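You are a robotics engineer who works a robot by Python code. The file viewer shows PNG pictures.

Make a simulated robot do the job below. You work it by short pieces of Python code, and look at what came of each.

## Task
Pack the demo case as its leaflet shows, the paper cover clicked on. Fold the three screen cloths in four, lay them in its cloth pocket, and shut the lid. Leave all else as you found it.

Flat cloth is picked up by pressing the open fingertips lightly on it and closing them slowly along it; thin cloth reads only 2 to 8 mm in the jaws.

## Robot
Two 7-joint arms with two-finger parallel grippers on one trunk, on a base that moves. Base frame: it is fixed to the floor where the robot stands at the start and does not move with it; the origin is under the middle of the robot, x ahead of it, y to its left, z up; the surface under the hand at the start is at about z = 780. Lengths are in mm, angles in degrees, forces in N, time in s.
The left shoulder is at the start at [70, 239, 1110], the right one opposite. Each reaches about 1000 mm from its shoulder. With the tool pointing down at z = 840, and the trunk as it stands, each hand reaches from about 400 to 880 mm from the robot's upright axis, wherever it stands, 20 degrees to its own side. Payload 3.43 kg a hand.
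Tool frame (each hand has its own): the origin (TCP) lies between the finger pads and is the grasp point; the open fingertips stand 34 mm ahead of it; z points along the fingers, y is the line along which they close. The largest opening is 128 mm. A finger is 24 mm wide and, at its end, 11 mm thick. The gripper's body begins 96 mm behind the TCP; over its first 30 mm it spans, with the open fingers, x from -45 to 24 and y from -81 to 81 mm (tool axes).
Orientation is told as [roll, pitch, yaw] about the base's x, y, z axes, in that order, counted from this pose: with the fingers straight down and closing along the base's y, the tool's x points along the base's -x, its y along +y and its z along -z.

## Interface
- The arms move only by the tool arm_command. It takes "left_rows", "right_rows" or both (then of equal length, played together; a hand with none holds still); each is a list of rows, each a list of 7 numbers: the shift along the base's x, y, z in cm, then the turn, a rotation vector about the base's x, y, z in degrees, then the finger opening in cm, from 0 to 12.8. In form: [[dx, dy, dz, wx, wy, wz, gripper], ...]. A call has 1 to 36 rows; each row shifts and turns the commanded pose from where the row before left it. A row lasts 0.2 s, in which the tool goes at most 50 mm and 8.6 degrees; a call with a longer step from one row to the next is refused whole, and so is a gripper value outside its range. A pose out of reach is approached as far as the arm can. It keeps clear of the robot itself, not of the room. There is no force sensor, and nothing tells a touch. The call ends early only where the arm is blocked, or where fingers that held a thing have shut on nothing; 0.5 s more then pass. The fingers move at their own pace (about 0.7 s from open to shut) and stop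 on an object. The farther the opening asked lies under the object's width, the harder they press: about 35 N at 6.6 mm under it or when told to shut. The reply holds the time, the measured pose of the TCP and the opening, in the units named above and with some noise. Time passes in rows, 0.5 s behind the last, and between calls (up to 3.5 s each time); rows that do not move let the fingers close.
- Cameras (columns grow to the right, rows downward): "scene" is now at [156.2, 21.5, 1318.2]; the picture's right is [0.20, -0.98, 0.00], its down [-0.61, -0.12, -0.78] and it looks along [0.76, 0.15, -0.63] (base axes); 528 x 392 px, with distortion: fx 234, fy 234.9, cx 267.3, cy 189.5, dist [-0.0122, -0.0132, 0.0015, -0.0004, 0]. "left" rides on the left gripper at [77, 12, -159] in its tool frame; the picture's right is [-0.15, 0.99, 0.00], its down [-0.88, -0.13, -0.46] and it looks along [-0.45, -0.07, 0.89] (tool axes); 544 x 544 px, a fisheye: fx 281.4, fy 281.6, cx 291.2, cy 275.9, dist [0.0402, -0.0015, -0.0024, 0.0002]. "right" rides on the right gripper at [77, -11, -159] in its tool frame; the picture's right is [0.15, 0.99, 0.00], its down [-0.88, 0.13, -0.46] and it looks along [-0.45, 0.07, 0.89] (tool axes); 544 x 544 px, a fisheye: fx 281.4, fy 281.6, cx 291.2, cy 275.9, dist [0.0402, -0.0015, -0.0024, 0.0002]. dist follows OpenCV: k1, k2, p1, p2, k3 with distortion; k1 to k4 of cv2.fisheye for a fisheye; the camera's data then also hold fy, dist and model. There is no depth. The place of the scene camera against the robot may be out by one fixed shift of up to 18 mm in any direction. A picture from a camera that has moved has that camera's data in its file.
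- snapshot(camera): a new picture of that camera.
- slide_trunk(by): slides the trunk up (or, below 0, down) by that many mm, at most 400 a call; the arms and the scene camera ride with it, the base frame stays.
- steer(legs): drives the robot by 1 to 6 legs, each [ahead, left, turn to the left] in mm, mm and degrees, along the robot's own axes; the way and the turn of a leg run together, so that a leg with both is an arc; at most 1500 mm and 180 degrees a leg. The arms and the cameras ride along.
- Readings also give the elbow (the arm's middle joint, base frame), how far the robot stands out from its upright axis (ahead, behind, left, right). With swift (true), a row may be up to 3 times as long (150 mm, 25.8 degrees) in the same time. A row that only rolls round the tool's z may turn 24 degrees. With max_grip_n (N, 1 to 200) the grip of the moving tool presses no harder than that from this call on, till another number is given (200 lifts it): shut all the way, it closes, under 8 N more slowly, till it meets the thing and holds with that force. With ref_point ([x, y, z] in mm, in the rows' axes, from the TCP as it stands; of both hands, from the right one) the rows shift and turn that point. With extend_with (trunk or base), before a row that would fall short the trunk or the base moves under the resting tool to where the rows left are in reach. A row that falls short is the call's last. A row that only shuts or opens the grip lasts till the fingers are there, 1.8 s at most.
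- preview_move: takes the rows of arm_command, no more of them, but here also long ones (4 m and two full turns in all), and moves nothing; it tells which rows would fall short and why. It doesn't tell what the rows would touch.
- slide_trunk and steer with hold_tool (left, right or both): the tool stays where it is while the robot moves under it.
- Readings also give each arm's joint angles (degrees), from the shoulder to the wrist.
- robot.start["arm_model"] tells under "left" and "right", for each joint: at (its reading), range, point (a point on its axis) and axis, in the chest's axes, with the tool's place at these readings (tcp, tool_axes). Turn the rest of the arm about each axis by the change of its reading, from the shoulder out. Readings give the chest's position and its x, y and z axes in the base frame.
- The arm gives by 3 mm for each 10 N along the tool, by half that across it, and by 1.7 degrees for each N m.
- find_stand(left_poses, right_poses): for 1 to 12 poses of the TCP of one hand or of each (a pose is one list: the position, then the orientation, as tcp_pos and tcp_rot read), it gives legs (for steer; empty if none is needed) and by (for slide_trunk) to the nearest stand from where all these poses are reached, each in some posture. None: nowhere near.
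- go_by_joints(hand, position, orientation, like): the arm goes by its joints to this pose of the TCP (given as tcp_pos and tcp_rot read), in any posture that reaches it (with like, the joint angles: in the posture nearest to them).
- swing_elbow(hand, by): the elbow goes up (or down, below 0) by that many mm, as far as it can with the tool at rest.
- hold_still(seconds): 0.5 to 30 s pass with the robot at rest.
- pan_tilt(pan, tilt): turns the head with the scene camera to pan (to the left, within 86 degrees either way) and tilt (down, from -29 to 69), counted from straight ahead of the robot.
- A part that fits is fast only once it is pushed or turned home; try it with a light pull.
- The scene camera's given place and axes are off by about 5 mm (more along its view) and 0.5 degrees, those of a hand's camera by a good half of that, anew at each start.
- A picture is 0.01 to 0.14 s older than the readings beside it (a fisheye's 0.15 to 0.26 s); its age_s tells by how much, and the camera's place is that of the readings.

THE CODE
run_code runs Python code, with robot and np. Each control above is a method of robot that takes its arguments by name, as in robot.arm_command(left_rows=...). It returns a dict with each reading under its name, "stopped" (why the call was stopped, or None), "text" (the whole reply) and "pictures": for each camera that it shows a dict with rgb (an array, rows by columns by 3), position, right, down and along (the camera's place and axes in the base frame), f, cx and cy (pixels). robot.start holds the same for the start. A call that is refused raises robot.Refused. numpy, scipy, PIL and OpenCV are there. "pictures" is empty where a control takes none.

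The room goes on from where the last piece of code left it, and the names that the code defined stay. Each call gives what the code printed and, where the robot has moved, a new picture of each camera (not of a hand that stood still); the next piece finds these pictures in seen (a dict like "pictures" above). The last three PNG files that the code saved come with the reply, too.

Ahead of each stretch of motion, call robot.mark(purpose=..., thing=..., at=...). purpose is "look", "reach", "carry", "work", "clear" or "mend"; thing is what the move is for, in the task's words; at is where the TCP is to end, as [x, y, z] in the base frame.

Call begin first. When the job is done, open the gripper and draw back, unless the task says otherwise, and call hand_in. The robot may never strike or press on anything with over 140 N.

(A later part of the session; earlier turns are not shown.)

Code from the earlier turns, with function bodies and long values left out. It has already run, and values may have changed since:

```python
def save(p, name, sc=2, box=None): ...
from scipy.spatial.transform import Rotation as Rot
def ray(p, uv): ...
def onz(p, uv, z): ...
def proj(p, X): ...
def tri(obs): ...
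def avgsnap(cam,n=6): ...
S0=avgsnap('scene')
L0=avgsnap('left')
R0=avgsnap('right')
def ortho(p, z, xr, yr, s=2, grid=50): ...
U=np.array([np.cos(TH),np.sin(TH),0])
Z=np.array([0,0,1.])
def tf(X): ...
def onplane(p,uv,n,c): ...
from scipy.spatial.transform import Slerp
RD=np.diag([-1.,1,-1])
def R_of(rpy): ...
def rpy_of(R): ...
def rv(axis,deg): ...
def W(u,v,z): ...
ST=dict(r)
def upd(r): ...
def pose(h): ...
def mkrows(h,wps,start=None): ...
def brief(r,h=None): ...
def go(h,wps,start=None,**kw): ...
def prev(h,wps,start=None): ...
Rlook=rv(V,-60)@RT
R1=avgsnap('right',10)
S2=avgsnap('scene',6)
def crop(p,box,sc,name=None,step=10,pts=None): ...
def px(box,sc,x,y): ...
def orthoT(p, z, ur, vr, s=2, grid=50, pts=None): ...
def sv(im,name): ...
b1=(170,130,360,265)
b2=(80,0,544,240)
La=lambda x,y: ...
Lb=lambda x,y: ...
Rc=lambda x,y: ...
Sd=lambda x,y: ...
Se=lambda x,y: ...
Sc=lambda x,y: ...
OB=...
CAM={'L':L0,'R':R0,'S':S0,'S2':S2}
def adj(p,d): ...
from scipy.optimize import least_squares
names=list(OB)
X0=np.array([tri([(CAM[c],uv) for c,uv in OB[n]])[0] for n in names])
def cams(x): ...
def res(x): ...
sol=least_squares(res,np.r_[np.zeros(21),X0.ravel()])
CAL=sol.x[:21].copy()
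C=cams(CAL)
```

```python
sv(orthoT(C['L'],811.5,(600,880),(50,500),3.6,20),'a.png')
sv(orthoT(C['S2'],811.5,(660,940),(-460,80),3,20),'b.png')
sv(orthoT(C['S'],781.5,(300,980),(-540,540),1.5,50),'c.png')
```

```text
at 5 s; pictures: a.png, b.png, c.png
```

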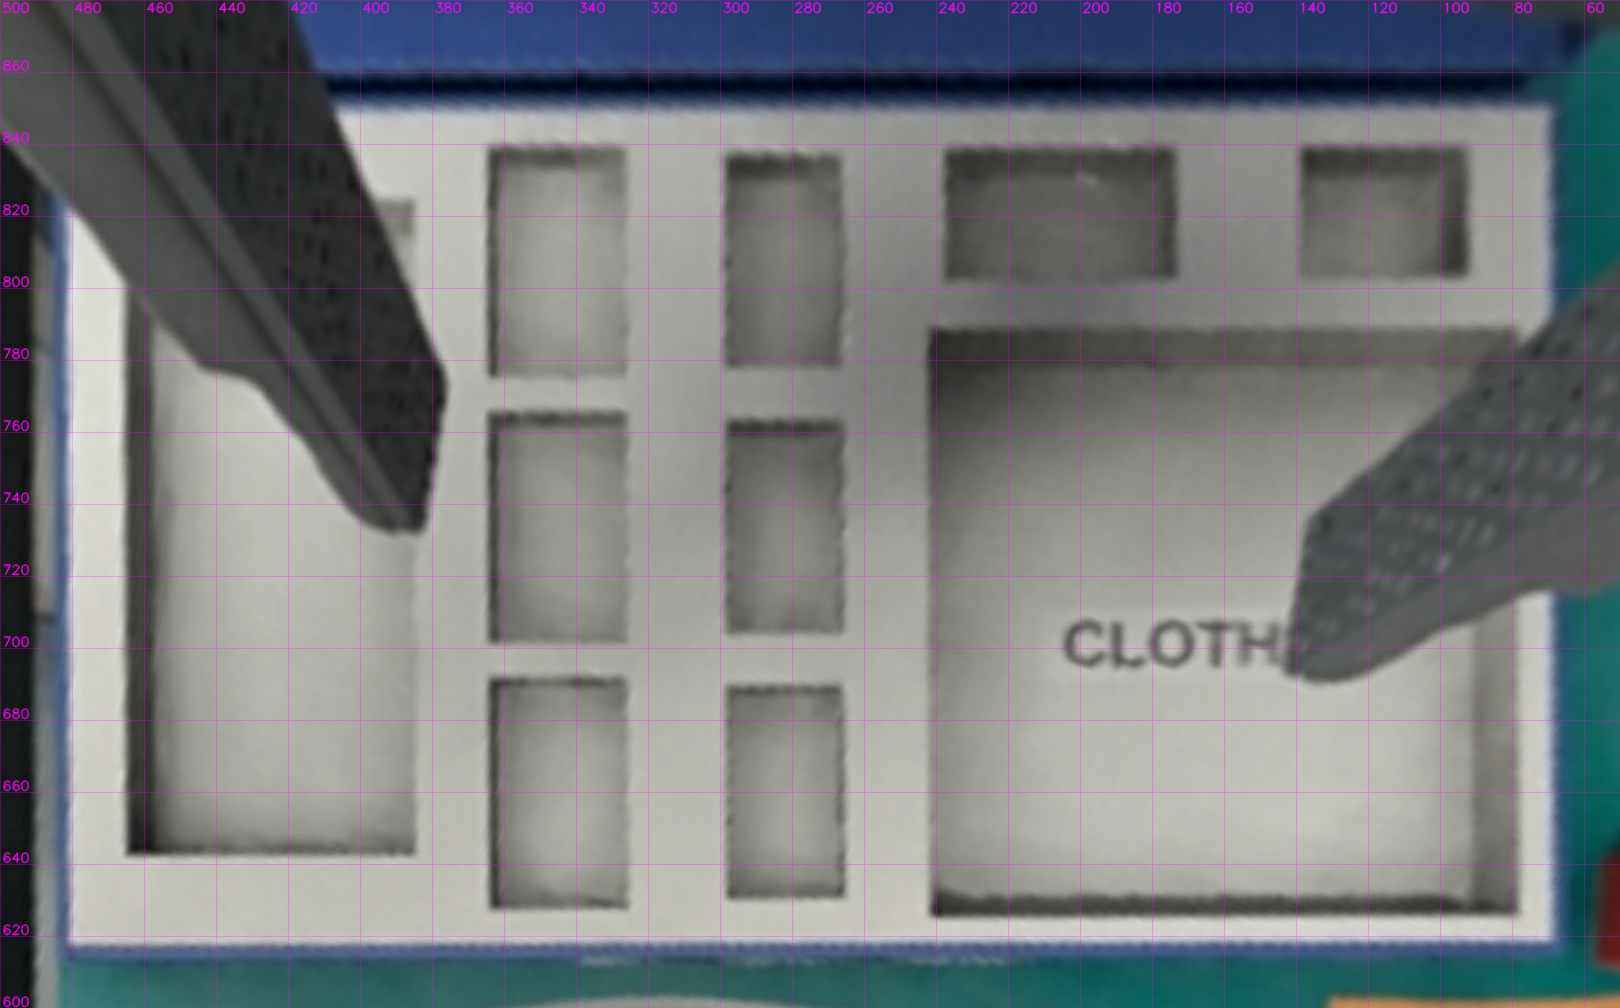

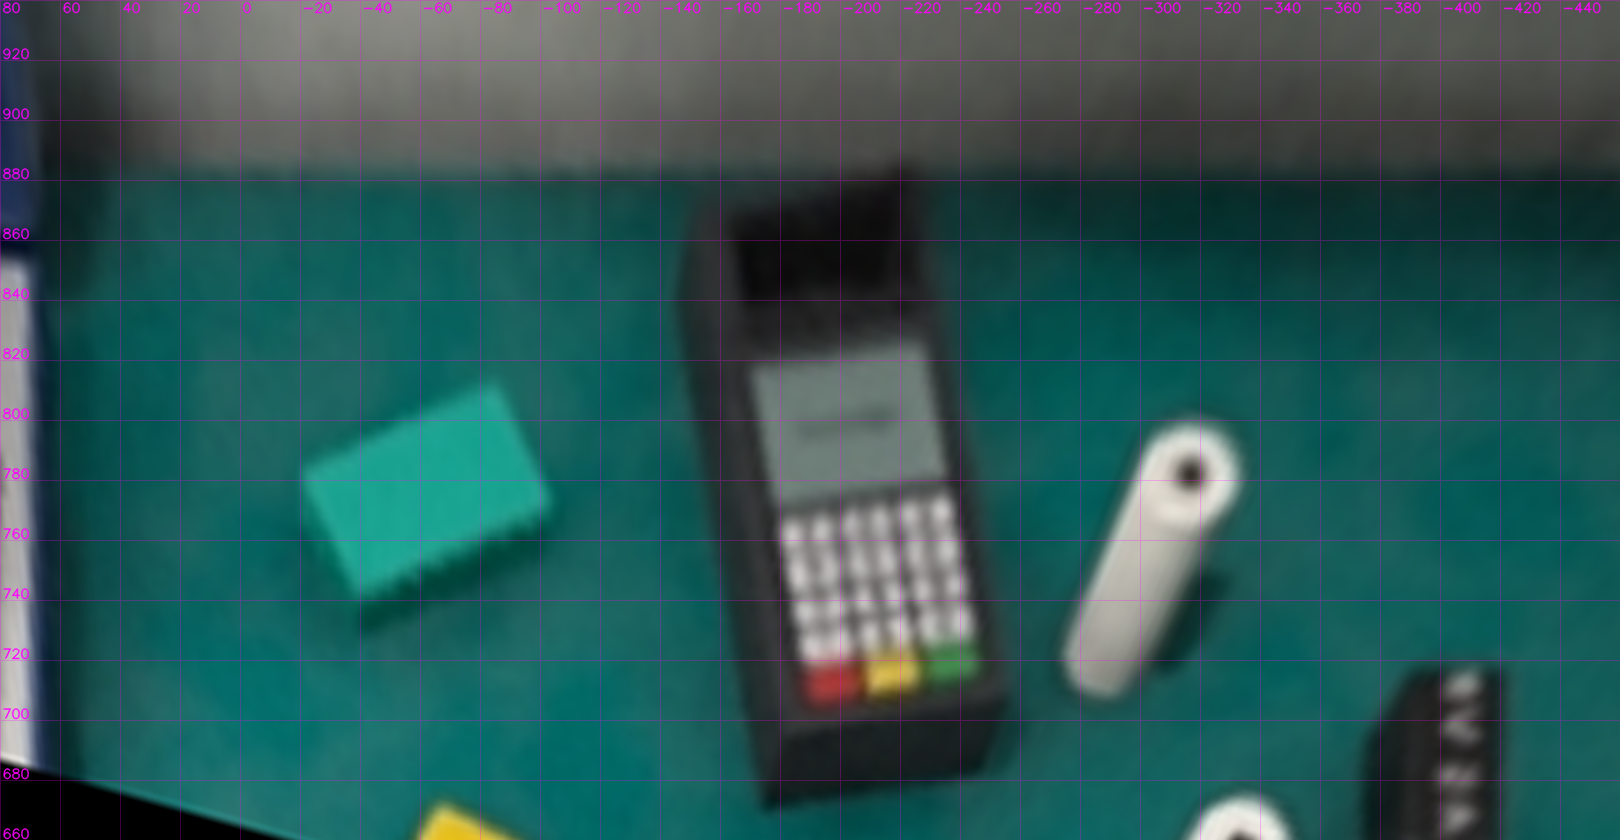

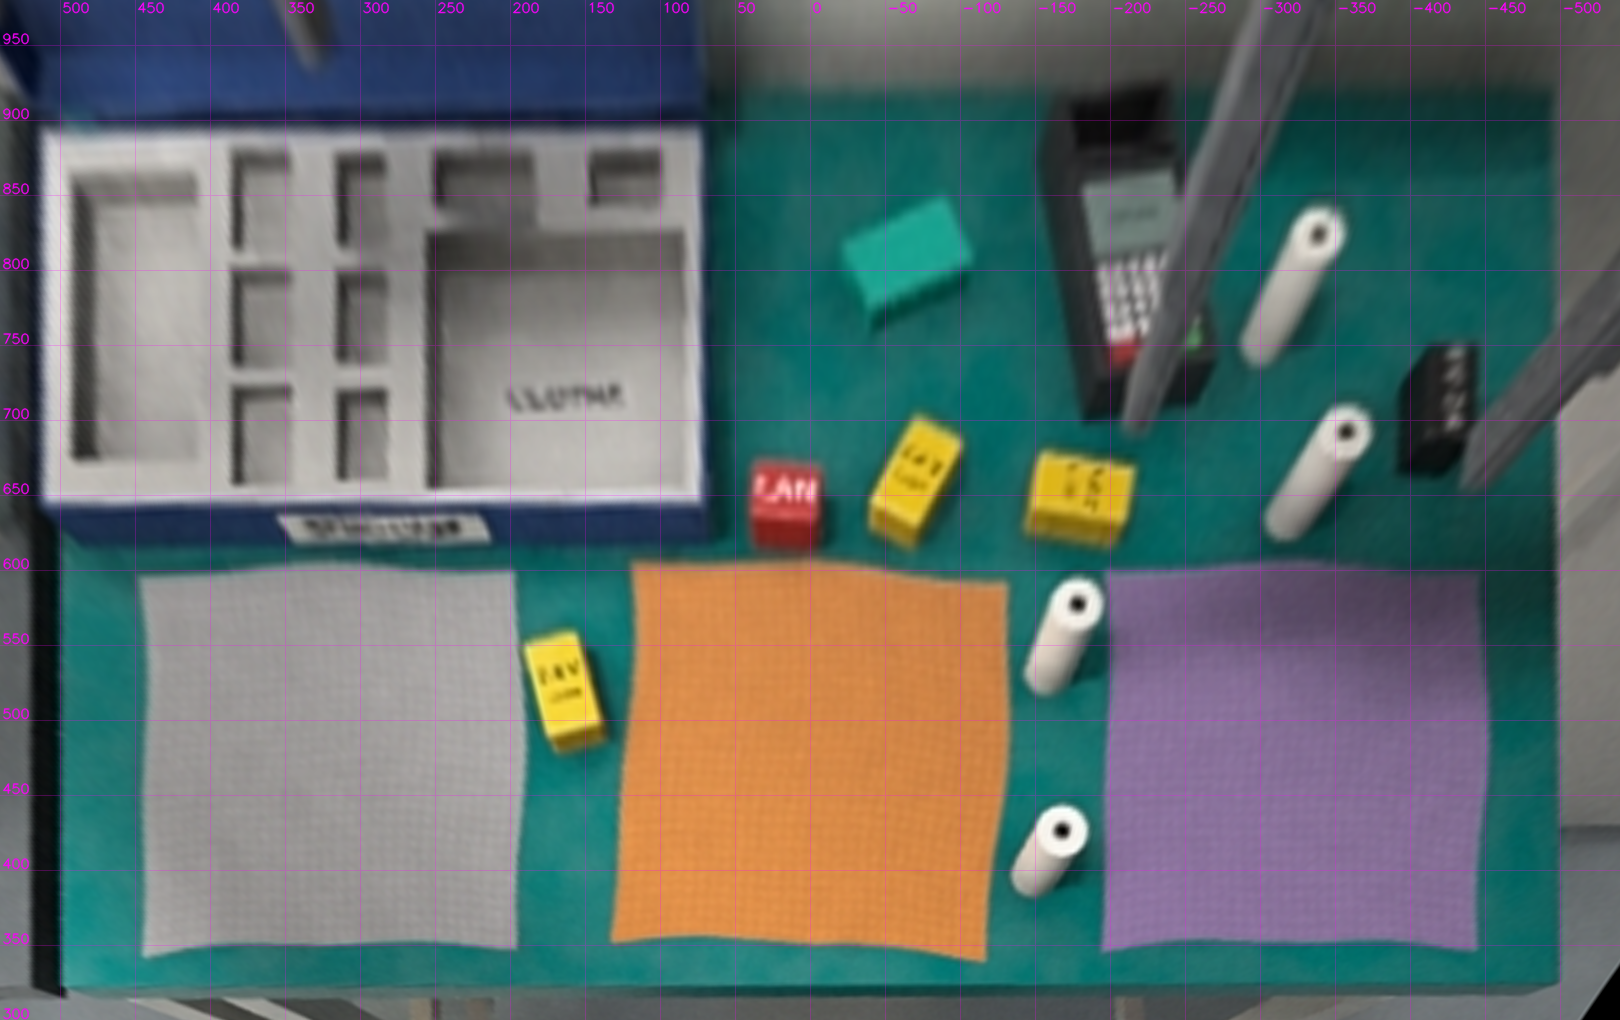

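```python
def calS(p):
    q=adj(p,CAL[12:18]); q['position']=q['position']+CAL[18:21]; return q
def calL(p): return adj(p,CAL[0:6])
def calR(p): return adj(p,CAL[6:12])
for nm,a,b in [('fa tl',(928,632),(683,304)),('fa bl',(962,823),(722,64)),('fa br',(1198,796),(362,38)),('line',(812,846),(927,98)),('leaf br',(1356,806),(160,24))]:
    X,e=tri([(C['S2'],px(b1,8,*a)),(calR(R1),px(b2,3,*b))]); print(nm,tf(X),e)
for z in (1150,1155,1160): print('shelf',z,tf(onz(C['S2'],px(b1,8,88,975),z)),tf(onz(C['S2'],px(b1,8,1410,832),z)), tf(onz(C['S2'],px(b1,8,115,765),z)))
crop(S2,(0,240,190,392),8,'a.png')
crop(S0,(115,85,275,185),9,'b.png')
sv(orthoT(C['R'],200,(-300,500),(-450,450),1.2,50),'c.png')
```

```text
fa tl [ 766.4 -273.2 1217.4] [0.6, 0.6]
fa bl [ 735.  -273.8 1157.9] [0.1, 0.1]
fa br [ 734.6 -365.  1158.9] [0.1, 0.1]
line [ 733.5 -220.1 1154.9] [1.2, 1.2]
leaf br [ 728.7 -426.1 1151.1] [0.6, 0.6]
shelf 1150 [ 705.9    8.2 1150. ] [ 701.6 -430.8 1150. ] [ 913.7    9.3 1150. ]
shelf 1155 [ 693.6    7.2 1155. ] [ 689.5 -421.8 1155. ] [ 896.7    8.4 1155. ]
shelf 1160 [ 681.4    6.3 1160. ] [ 677.3 -412.8 1160. ] [ 879.8    7.4 1160. ]
at 5 s; pictures: a.png, b.png, c.png
```

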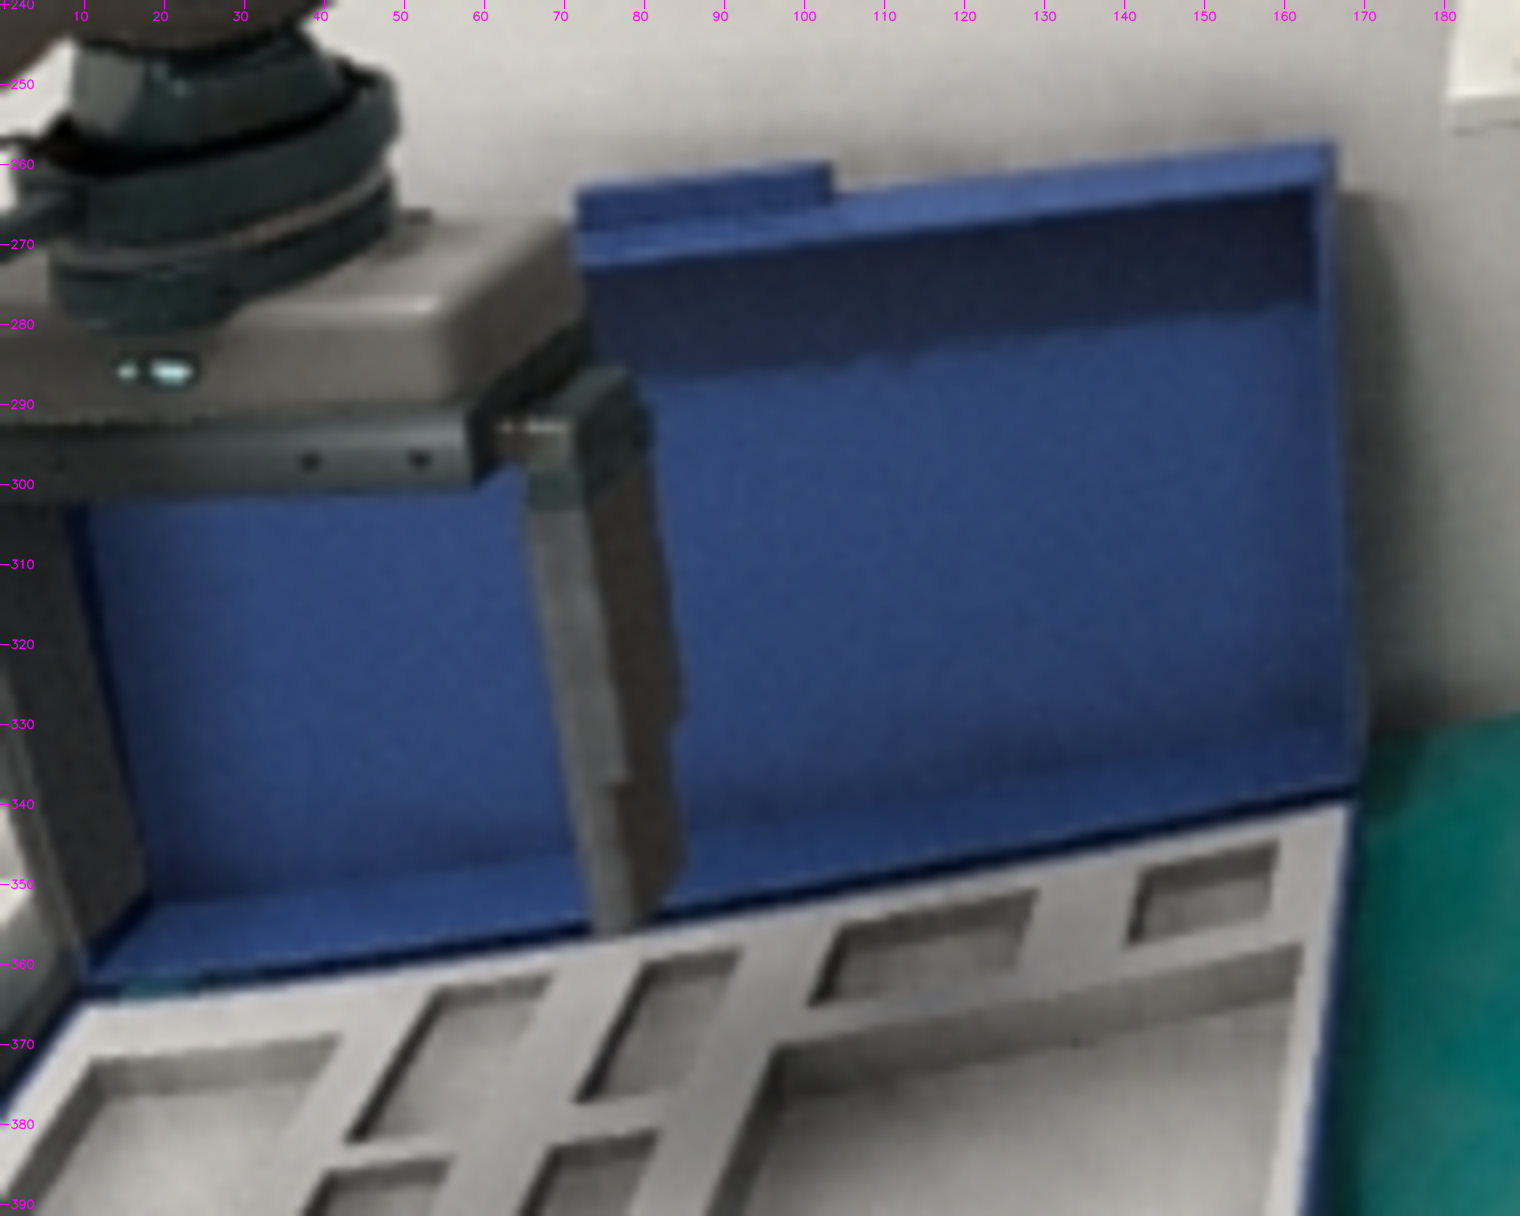

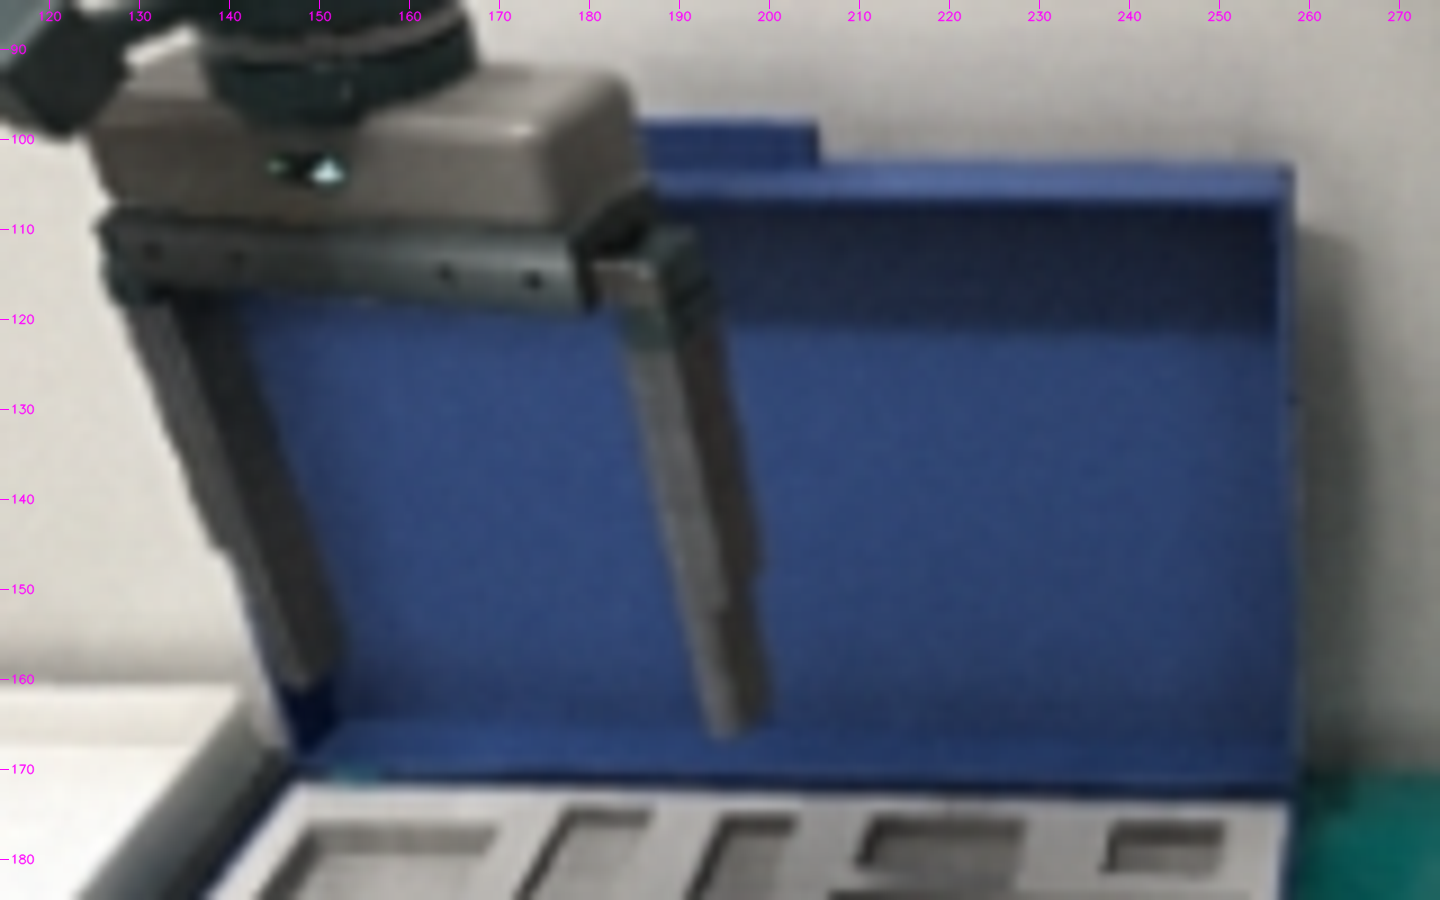

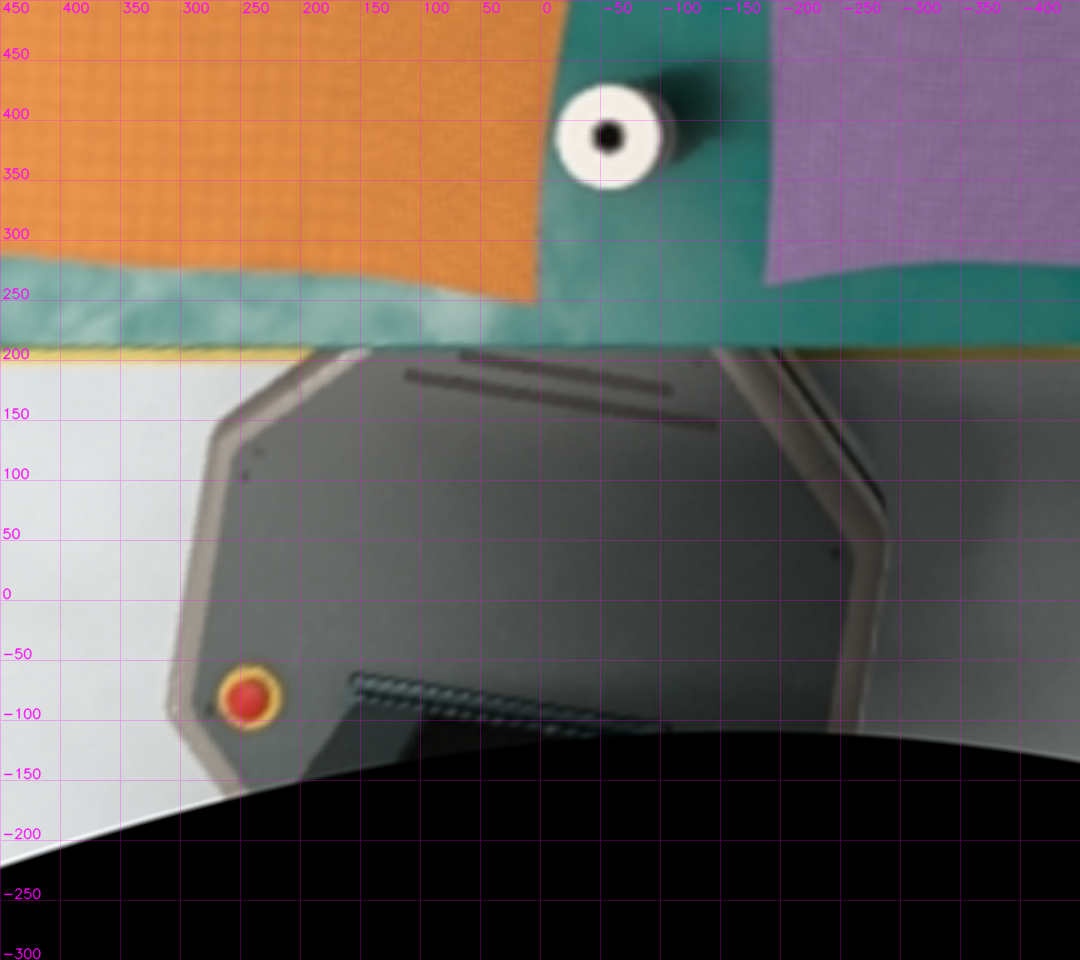

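```python
bb=(0,240)
for nm,pp in [('rim top R',px(bb,8,1332,175)),('back top R',px(bb,8,1334,143)),('rim top mid',px(bb,8,700,252)),('tab top R',px(bb,8,832,162)),('tab top L',px(bb,8,576,190)),('inner bottom back L',px(bb,8,150,905)),('hinge R',px(bb,8,1355,780)),('hinge L',px(bb,8,85,980))]:
    print(nm,[tf(onplane(C['S2'],pp,U,u)).round(0).tolist() for u in (855,875,895,915)])
AM=robot.start['arm_model']
def fk(h,q):
    m=AM[h]; pts=np.array(m['point'],float); ax=np.array(m['axis'],float); ax/=np.linalg.norm(ax,axis=1,keepdims=True)
    R=np.eye(3); t=np.zeros(3); P=[];A=[]
    for i in range(7):
        p=R@pts[i]+t; a=R@ax[i]; P.append(p);A.append(a)
        Ri=Rot.from_rotvec(a*np.radians(q[i]-m['at'][i])).as_matrix()
        R=Ri@R; t=Ri@(t-p)+p
    return R@np.array(m['tcp'])+t, R@np.array(m['tool_axes']).T, np.array(P), np.array(A)
def chest(): return np.array(ST['chest position']), np.array(ST['chest axes']).T
cp,cR=chest(); p,R,P,A=fk('right',ST['right_joint angles']); print(cp+cR@p, ST['right_tcp_pos'], rpy_of(cR@R), ST['right_tcp_rot'])
def ik(h,pw,Rw,q0,ch=None,wq=0.02):
    cp,cR=ch or chest(); pt=cR.T@(pw-cp); Rt=cR.T@Rw; rg=np.array(AM[h]['range'])
    def f(q):
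        p,R,P,A=fk(h,q); return np.r_[p-pt, 4*np.degrees(Rot.from_matrix(R@Rt.T).as_rotvec()), wq*(q-q0)]
    s=least_squares(f,np.clip(q0,rg[:,0]+2.1,rg[:,1]-2.1),bounds=(rg[:,0]+2,rg[:,1]-2))
    p,R,P,A=fk(h,s.x); return s.x, np.linalg.norm(s.fun[:6]), (cp+P@cR.T)
for h in('left','right'):
    P=fk(h,AM[h]['at'])[2]; print(h,np.linalg.norm(P[3]-P[1]),np.linalg.norm(P[5]-P[3]), max(np.linalg.norm(fk(h,[0,0,0,a,0,0,0])[2][5]-fk(h,[0,0,0,a,0,0,0])[2][1]) for a in (2,5,10,15)))
```

```text
rim top R [[855.0, 60.0, 1064.0], [875.0, 63.0, 1055.0], [895.0, 66.0, 1046.0], [915.0, 68.0, 1037.0]]
back top R [[855.0, 59.0, 1076.0], [875.0, 61.0, 1067.0], [895.0, 64.0, 1059.0], [915.0, 67.0, 1050.0]]
rim top mid [[855.0, 259.0, 1062.0], [875.0, 267.0, 1053.0], [895.0, 275.0, 1044.0], [915.0, 284.0, 1035.0]]
tab top R [[855.0, 217.0, 1089.0], [875.0, 224.0, 1081.0], [895.0, 231.0, 1073.0], [915.0, 238.0, 1065.0]]
tab top L [[855.0, 292.0, 1088.0], [875.0, 301.0, 1080.0], [895.0, 310.0, 1072.0], [915.0, 320.0, 1064.0]]
inner bottom back L [[855.0, 457.0, 847.0], [875.0, 471.0, 832.0], [895.0, 485.0, 817.0], [915.0, 500.0, 802.0]]
hinge R [[855.0, 68.0, 819.0], [875.0, 71.0, 803.0], [895.0, 74.0, 787.0], [915.0, 77.0, 771.0]]
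hinge L [[855.0, 485.0, 819.0], [875.0, 500.0, 804.0], [895.0, 515.0, 788.0], [915.0, 530.0, 772.0]]
[ 796.8 -145.6 1348.2] [802.1, -143.5, 1345.0] [  0.2 -60.5   9.1] [0.2, -60.3, 9.2]
left 429.65052077240637 338.18772893172803 767.8448877365382
right 429.6411642289412 338.09475003318227 767.7373518820195
at 5 s; pictures: none, as the robot has not moved
```

```python
for uv in [(8,130),(15,200),(28,255),(60,252),(110,250)]: print(uv, tf(onz(C['R'],uv,0)))
def Rt(yaw=0,tilt=0,flip=False):
    """table-frame orientation: tool leans so that it points toward heading 'yaw'; camera on the wrist side (below) unless flip"""
    R=rv(Z,9.2+yaw)@rv([0,1,0],-tilt)@RD
    return R@rv(Z,180) if flip else R
def stand(u,v,hd=0,z=1110): return W(u+4,v,z), rv(Z,9.2+hd)
chA=stand(135,0)
def test(h,L,ch,q=None):
    q=np.array(q if q is not None else robot.start[h+'_joint angles'])
    for nm,p,R in L:
        q,e,P=ik(h,p,R,q,ch); c=ch[0]+ch[1]@np.array(AM[h]['point'][1])
        print(h,nm,'err %.1f'%e,q.round(0),'elb',tf(P[3]).round(0),'wr',tf(P[5]).round(0),'d %.0f'%np.linalg.norm(P[5]-c))
test('left',[('term',W(770,-207,826),Rt(9.4,20)),('term pl',W(722,425,845),Rt(0,20)),('mid',W(600,100,900),Rt(-45,20)),('roll2',W(531,-170,825),Rt(-90,40)),('mid',W(600,100,900),Rt(-90,0)),('bay',W(800,410,860),Rt(90,50,True)),('mid',W(600,100,900),Rt(-45,20)),('cover',W(780,-62,818),Rt(22,15)),('cover pl',W(795,425,860),Rt(0,15)),('batA',W(515,163,822),Rt(14,0)),('batB',W(650,-68,822),Rt(-26,0)),('batC',W(645,-175,822),Rt(-95,0)),('bat pl',W(807,345,845),Rt(0,10)),('lan',W(640,15,825),Rt(0,10))],chA)
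test('right',[('wait',W(600,-440,990),Rt(0,40)),('roll3',W(620,-319,825),Rt(0,40)),('roll4',W(740,-303,825),Rt(0,40)),('mid',W(650,0,900),Rt(0,45)@rv(Z,90)),('pl',W(795,282,845),Rt(0,50,True)),('pl',W(650,282,845),Rt(0,50,True)),('mid',W(650,0,900),Rt(-60,20)),('roll1',W(397,-160,825),Rt(-90,40)),('adapter',W(688,-405,825),Rt(0,0)),('ad',W(688,-405,825),Rt(-90,0)),('ad pl',W(815,205,840),Rt(0,15))],chA)
```

```text
(8, 130) [   82.3 -1740.2     0. ]
(15, 200) [  485.9 -1787.6     0. ]
(28, 255) [  831.8 -1812.3     0. ]
(60, 252) [  829.6 -1500.9     0. ]
(110, 250) [  837.8 -1127.8     0. ]
left term err 0.0 [  90.  -14. -100.   68.   73.  -81.   95.] elb [ 612.  104. 1103.] wr [ 690. -220. 1048.] d 671
left term pl err 0.0 [  94.   70. -102.  114.   73.  -68.   48.] elb [ 378.  631. 1117.] wr [ 641.  425. 1067.] d 477
left mid err 0.0 [ 98.  41. -98. 138.  76. -72.  55.] elb [ 547.  493. 1157.] wr [ 543.  157. 1122.] d 348
left roll2 err 0.0 [  82.   13. -101.  123.   58.  -47.   30.] elb [ 625.  303. 1051.] wr [ 531.  -18. 1006.] d 429
left mid err 0.0 [ 103.   31. -102.  125.   97.  -80.    2.] elb [ 579.  433. 1192.] wr [ 600.  100. 1136.] d 420
left bay err 0.0 [ 104.   29. -132.   87.   76.  -97.  -34.] elb [ 585.  423. 1187.] wr [ 800.  229. 1012.] d 604
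left mid err 0.0 [ 99.  41. -99. 138.  76. -71.  55.] elb [ 547.  493. 1164.] wr [ 543.  157. 1122.] d 348
left cover err 0.0 [  90.    4. -101.   84.   77.  -83.  104.] elb [ 634.  235. 1108.] wr [ 723.  -85. 1046.] d 615
left cover pl err 0.0 [ 94.  60. -99.  97.  82. -72.  38.] elb [ 444.  595. 1123.] wr [ 734.  425. 1088.] d 562
left batA err 0.0 [  89.   41. -101.  142.   81.  -84.  115.] elb [ 548.  497. 1101.] wr [ 515.  163. 1058.] d 324
left batB err 0.0 [ 88.   8. -96. 101.  87. -84.  67.] elb [ 633.  268. 1097.] wr [ 650.  -68. 1058.] d 543
left batC err 0.0 [ 88.  -6. -96.  86.  89. -84.  -3.] elb [ 627.  161. 1095.] wr [ 645. -175. 1058.] d 607
left bat pl err 0.0 [ 89.  51. -93.  94.  82. -78.  44.] elb [ 499.  551. 1103.] wr [ 766.  345. 1077.] d 573
left lan err 0.0 [ 85.  20. -93. 118.  74. -89.  99.] elb [ 617.  352. 1074.] wr [ 599.   15. 1057.] d 457
right wait err 1.2 [ 102.   94.  -88.  142. -110.   73. -129.] elb [ 208. -670. 1112.] wr [ 449. -441. 1171.] d 323
right roll3 err 24.2 [  77.   72.  -98.  142. -146.   70.  -99.] elb [ 365. -637. 1069.] wr [ 496. -331. 1006.] d 323
right roll4 err 0.0 [  79.   61.  -96.  128. -143.   69. -101.] elb [ 436. -599. 1064.] wr [ 588. -303. 1006.] d 403
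right mid err 0.0 [  82.   13.  -91.  134. -139.  113.   21.] elb [ 625. -307. 1055.] wr [ 483.   -0. 1067.] d 371
right pl err 1.5 [  74.  -21.  -90.   68. -156.   89.   90.] elb [ 578.  -56. 1006.] wr [614. 280. 997.] d 672
right pl err 10.3 [  67.  -21.  -90.   91. -162.  109.   97.] elb [561. -56. 958.] wr [472. 267. 996.] d 585
right mid err 0.0 [ 88.   8. -86. 107. -98. 113. -22.] elb [ 633. -266. 1097.] wr [ 610.   70. 1122.] d 510
right roll1 err 2.5 [  84.    5. -109.  142.  -78.  109.   53.] elb [ 630. -248. 1054.] wr [ 399.   -6. 1004.] d 323
right adapter err 0.0 [  92.   64. -100.  107.  -92.   82. -137.] elb [ 424. -610. 1111.] wr [ 688. -405. 1061.] d 513
right ad err 0.0 [  91.   64. -100.  107.  -92.   82.  -47.] elb [ 423. -610. 1110.] wr [ 688. -405. 1061.] d 513
right ad pl err 0.0 [  91.  -15. -100.   56.  -98.   77. -107.] elb [ 610.  -98. 1112.] wr [ 754.  205. 1068.] d 708
at 5 s; pictures: none, as the robot has not moved
```

```python
LP=[('term',W(770,-207,826),Rt(9.4,20)),('term pl',W(722,425,845),Rt(0,20)),('roll2',W(531,-170,825),Rt(-90,40)),('bay',W(800,410,860),Rt(90,50,True)),('cover',W(780,-62,818),Rt(22,15)),('cover pl',W(795,425,860),Rt(0,15)),('batA',W(515,163,822),Rt(14,0)),('batB',W(650,-68,822),Rt(-26,0)),('batC',W(645,-175,822),Rt(-95,0)),('bat pl',W(807,345,845),Rt(0,10)),('bat pl',W(660,345,845),Rt(0,0)),('roll4',W(752,-290,825),Rt(-80,40)),('pl3',W(795,282,845),Rt(0,50,True)),('roll3',W(634,-305,825),Rt(-90,40)),('pl2',W(720,282,845),Rt(0,50,True)),('roll1',W(397,-140,825),Rt(-90,40)),('pl1',W(645,282,845),Rt(0,50,True)),('ad',W(688,-390,825),Rt(-90,30)),('ad pl',W(805,205,840),Rt(0,30)),('lan',W(640,15,825),Rt(0,10))]
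for st in [(50,-50),(70,-90)]:
    print(st); test('left',LP,stand(*st))
test('right',[('ad',W(688,-390,825),Rt(-90,30)),('mid',W(650,-100,925),Rt(-45,30)),('ad pl',W(805,205,840),Rt(0,30))],stand(60,0))
```

```text
(50, -50)
left term err 0.0 [  90.  -11. -102.   57.   76.  -76.   81.] elb [ 534.   74. 1103.] wr [ 690. -220. 1048.] d 705
left term pl err 0.0 [  93.   64. -102.   94.   80.  -64.   33.] elb [ 335.  560. 1118.] wr [ 641.  425. 1067.] d 575
left roll2 err 0.0 [ 82.  22. -98. 115.  75. -43.   7.] elb [ 525.  317. 1052.] wr [ 531.  -18. 1006.] d 472
left bay err 0.0 [  98.   25. -129.   63.   73.  -92.  -52.] elb [ 516.  349. 1150.] wr [ 800.  229. 1012.] d 689
left cover err 0.0 [ 89.   6. -99.  70.  77. -80.  89.] elb [ 549.  200. 1098.] wr [ 723.  -85. 1046.] d 666
left cover pl err 0.0 [ 90.  52. -94.  72.  86. -72.  21.] elb [ 407.  508. 1109.] wr [ 734.  425. 1088.] d 659
left batA err 0.0 [ 88.  48. -97. 128.  84. -84.  94.] elb [ 428.  487. 1098.] wr [ 515.  163. 1058.] d 400
left batB err 0.0 [ 88.  13. -95.  90.  88. -85.  51.] elb [ 544.  251. 1091.] wr [ 650.  -68. 1058.] d 592
left batC err 0.0 [ 87.  -1. -95.  77.  89. -85. -16.] elb [ 546.  147. 1090.] wr [ 645. -175. 1058.] d 641
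left bat pl err 0.0 [ 88.  44. -92.  70.  85. -77.  27.] elb [ 450.  463. 1099.] wr [ 766.  345. 1077.] d 666
left bat pl err 0.0 [ 89.  57. -94.  96.  89. -86.  39.] elb [ 379.  531. 1107.] wr [ 660.  345. 1081.] d 564
left roll4 err 0.0 [ 76.  -2. -83.  60.  90. -52. -24.] elb [ 535.  139. 1016.] wr [ 726. -141. 1006.] d 698
left pl3 err 0.0 [  97.   52. -119.  106.   31.  -48.  -94.] elb [ 404.  510. 1131.] wr [614. 282. 997.] d 516
left roll3 err 0.0 [ 77.   2. -88.  81.  86. -51. -14.] elb [ 538.  171. 1015.] wr [ 634. -153. 1006.] d 627
left pl2 err 0.0 [  99.   58. -121.  120.   25.  -55.  -88.] elb [ 367.  539. 1132.] wr [539. 282. 997.] d 445
left roll1 err 0.0 [ 67.  24. -88. 138.  55. -63.  25.] elb [494. 332. 957.] wr [ 397.   12. 1006.] d 346
left pl1 err 0.0 [ 100.   64. -125.  133.   20.  -61.  -84.] elb [ 330.  562. 1130.] wr [464. 282. 997.] d 375
left ad err 0.0 [ 76. -21. -76.  43.  82. -67. -31.] elb [ 500.    9. 1024.] wr [ 688. -272. 1029.] d 736
left ad pl err 0.0 [ 61.  37. -55.  94.  46. -86.  45.] elb [444. 424. 957.] wr [ 687.  205. 1044.] d 572
left lan err 0.0 [  61.   20.  -60.  107.   58. -112.   71.] elb [490. 308. 928.] wr [ 599.   15. 1057.] d 513
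(70, -90)
left term err 0.0 [  89.   -4. -100.   70.   73.  -79.   87.] elb [ 565.   89. 1102.] wr [ 690. -220. 1048.] d 666
left term pl err 0.0 [ 91.  69. -99.  94.  81. -65.  28.] elb [ 325.  536. 1111.] wr [ 641.  425. 1067.] d 575
left roll2 err 0.0 [ 80.  28. -96. 121.  73. -46.   7.] elb [ 528.  318. 1041.] wr [ 531.  -18. 1006.] d 438
left bay err 0.0 [  99.   31. -128.   68.   69.  -92.  -52.] elb [ 517.  350. 1152.] wr [ 800.  229. 1012.] d 673
left cover err 0.0 [ 86.  13. -95.  80.  72. -84.  91.] elb [ 563.  211. 1082.] wr [ 723.  -85. 1046.] d 632
left cover pl err 0.0 [ 86.  57. -88.  73.  84. -74.  17.] elb [ 402.  488. 1097.] wr [ 734.  425. 1088.] d 656
left batA err 0.0 [ 83.  55. -92. 132.  82. -87.  91.] elb [ 407.  483. 1080.] wr [ 515.  163. 1058.] d 380
left batB err 0.0 [ 85.  19. -92.  98.  85. -87.  53.] elb [ 554.  256. 1076.] wr [ 650.  -68. 1058.] d 557
left batC err 0.0 [ 86.   5. -93.  87.  86. -87. -13.] elb [ 568.  153. 1080.] wr [ 645. -175. 1058.] d 603
left bat pl err 0.0 [ 86.  49. -88.  73.  84. -79.  24.] elb [ 445.  450. 1091.] wr [ 766.  345. 1077.] d 658
left bat pl err 0.0 [ 86.  62. -90.  98.  88. -87.  35.] elb [ 367.  513. 1098.] wr [ 660.  345. 1081.] d 557
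left roll4 err 0.0 [ 75.   5. -82.  71.  86. -53. -19.] elb [ 556.  152. 1006.] wr [ 726. -141. 1006.] d 662
left pl3 err 0.0 [  95.   59. -115.  108.   32.  -46.  -99.] elb [ 386.  500. 1118.] wr [614. 282. 997.] d 506
left roll3 err 0.0 [ 77.   8. -88.  90.  83. -50. -10.] elb [ 557.  176. 1014.] wr [ 634. -153. 1006.] d 589
left pl2 err 0.0 [  95.   66. -117.  122.   26.  -52.  -95.] elb [ 340.  528. 1115.] wr [539. 282. 997.] d 437
left roll1 err 9.5 [ 64.  29. -85. 142.  57. -64.  20.] elb [491. 330. 944.] wr [ 409.    8. 1004.] d 323
left pl1 err 0.0 [  83.   74. -104.  134.   22.  -60.  -98.] elb [ 282.  553. 1085.] wr [464. 282. 997.] d 369
left ad err 0.0 [ 71. -13. -70.  60.  73. -72. -24.] elb [531.  25. 986.] wr [ 688. -272. 1029.] d 696
left ad pl err 0.0 [ 56.  40. -47.  98.  45. -89.  40.] elb [437. 405. 936.] wr [ 687.  205. 1044.] d 555
left lan err 0.0 [  59.   25.  -58.  113.   59. -113.   71.] elb [491. 305. 921.] wr [ 599.   15. 1057.] d 482
right ad err 0.0 [  90.   44. -103.   96. -109.  101.  -37.] elb [ 462. -512. 1103.] wr [ 688. -272. 1029.] d 565
right mid err 0.0 [  98.   19.  -97.  111. -105.  105.  -45.] elb [ 541. -352. 1165.] wr [ 567.  -17. 1129.] d 491
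right ad pl err 0.0 [  89.  -16. -102.   52. -113.   71. -105.] elb [ 532.  -91. 1097.] wr [ 687.  205. 1044.] d 717
at 5 s; pictures: none, as the robot has not moved
```

```python
tgt=W(55,-50,0); Rb=rv(Z,9.2)
park=W(530,-520,1010); Rpark=Rt(-25,10)
p_pre=Rb.T@(park-tgt)+np.array([1.1,0.8,0]); R_pre=Rb.T@Rpark
wl=[dict(p=W(640,-350,1250),R=Slerp([0,1],Rot.from_matrix([Rlook,R_pre]))(.35).as_matrix(),b=80),dict(p=p_pre,R=R_pre)]
x=prev('right',wl)
if x['every row is in reach']:
    robot.mark(purpose='clear', thing='leaflet', at=p_pre.tolist())
    r=go('right',wl)
    robot.mark(purpose='reach', thing='card terminal', at=W(772,-207,826).tolist())
    r=upd(robot.steer(legs=[[float(tgt[0]-1.1),float(tgt[1]-0.8),9.3]])); print(r['text'])
    r=upd(robot.pan_tilt(pan=6,tilt=40)); brief(r)
```

```text
14 rows: every row is in reach
at 5 s; pictures: scene
```

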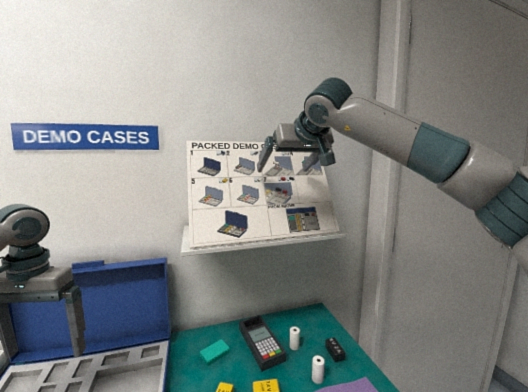

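```python
print(repr(x['every row is in reach']))
def ok(x): return 'every row is in reach' in x['text']
robot.mark(purpose='clear', thing='leaflet', at=p_pre.tolist())
r=go('right',wl)
if not r['stopped']:
    robot.mark(purpose='reach', thing='card terminal', at=W(772,-207,826).tolist())
    r=upd(robot.steer(legs=[[float(tgt[0]-1.1),float(tgt[1]-0.8),9.3]])); print(r['text'])
    r=upd(robot.pan_tilt(pan=6,tilt=40)); brief(r)
    S3=calS(avgsnap('scene')); L3=calL(avgsnap('left')); R3=calR(avgsnap('right'))
    def rect(u0,u1,v0,v1,z=811.5): return np.array([[u0,v0,z],[u1,v0,z],[u1,v1,z],[u0,v1,z],[u0,v0,z]],float)
    PK={'term':(642.5,824.5,385,465),'b1':(627.5,692,325.5,364.5),'b2':(701.3,765.8,325.5,364.5),'b3':(775,839.5,325.5,364.5),'r1':(630,690,265.5,298.5),'r2':(703.7,763.7,265.5,298.5),'r3':(777.4,837.4,265.5,298.5),'ad':(802,839.5,173,238),'lan':(803,839.5,92,139),'cloth':(626,789,78,242)}
    sv(orthoT(L3,811.5,(600,880),(50,500),3.6,20,[rect(*v) for v in PK.values()]),'a.png')
    sv(orthoT(S3,811.5,(300,980),(-540,540),1.5,50,[rect(*v) for v in PK.values()]),'b.png')
```

```text
''
right tf [ 394.4 -539.3 1010.7] rot [-0.2, -9.7, -25.0] gap 128.0 J [105.7, 78.4, -84.7, 120.4, -85.9, 102.5, -113.2] elb [  76.4 -672.9 1145. ]
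t 8.8 stopped None chest z 1109.4
  err [-0.5 -0.   0.7] ang 0.4
clock: 10.6
left_tcp_pos: [614.1, 442.1, 1007.1]
left_tcp_rot: [0.0, 0.1, 9.3]
left_finger_gap: 128.0
left_joint angles: [107.7, 53.8, -95.7, 92.2, 100.7, -98.0, 38.7]
left_elbow: [305.0, 577.0, 1191.0]
right_tcp_pos: [608.9, -422.2, 1011.0]
right_tcp_rot: [-0.2, -9.7, -15.6]
right_finger_gap: 128.0
right_joint angles: [105.7, 78.4, -84.7, 120.4, -85.9, 102.5, -113.2]
right_elbow: [350.0, -650.0, 1145.0]
trunk travel left (down, up): [-590.0, 350.0]
robot x, y, heading: [62.3, -34.5, 9.4]
stands out: [680.0, 300.0, 640.0, 730.0]
chest position: [67.3, -35.8, 1109.4]
chest axes: [[0.9868, 0.1619, -0.0032], [-0.1619, 0.9868, 0.0003], [0.0032, 0.0002, 1.0]]
head pan, tilt: [-7.9, 8.0]
left tf [ 677.1  338.1 1006.9] rot [0.0, 0.1, 9.3] gap 128.0 J [107.7, 53.8, -95.7, 92.2, 100.7, -98.0, 38.7] elb [ 393.3  520.8 1191. ]
right tf [ 533.3 -514.6 1011.1] rot [-0.2, -9.7, -15.6] gap 128.0 J [105.8, 78.4, -84.7, 120.4, -85.8, 102.5, -113.3] elb [ 241.4 -698.6 1145. ]
t 12.0 stopped None chest z 1109.4
at 12 s; pictures: scene, right, left, a.png, b.png
```

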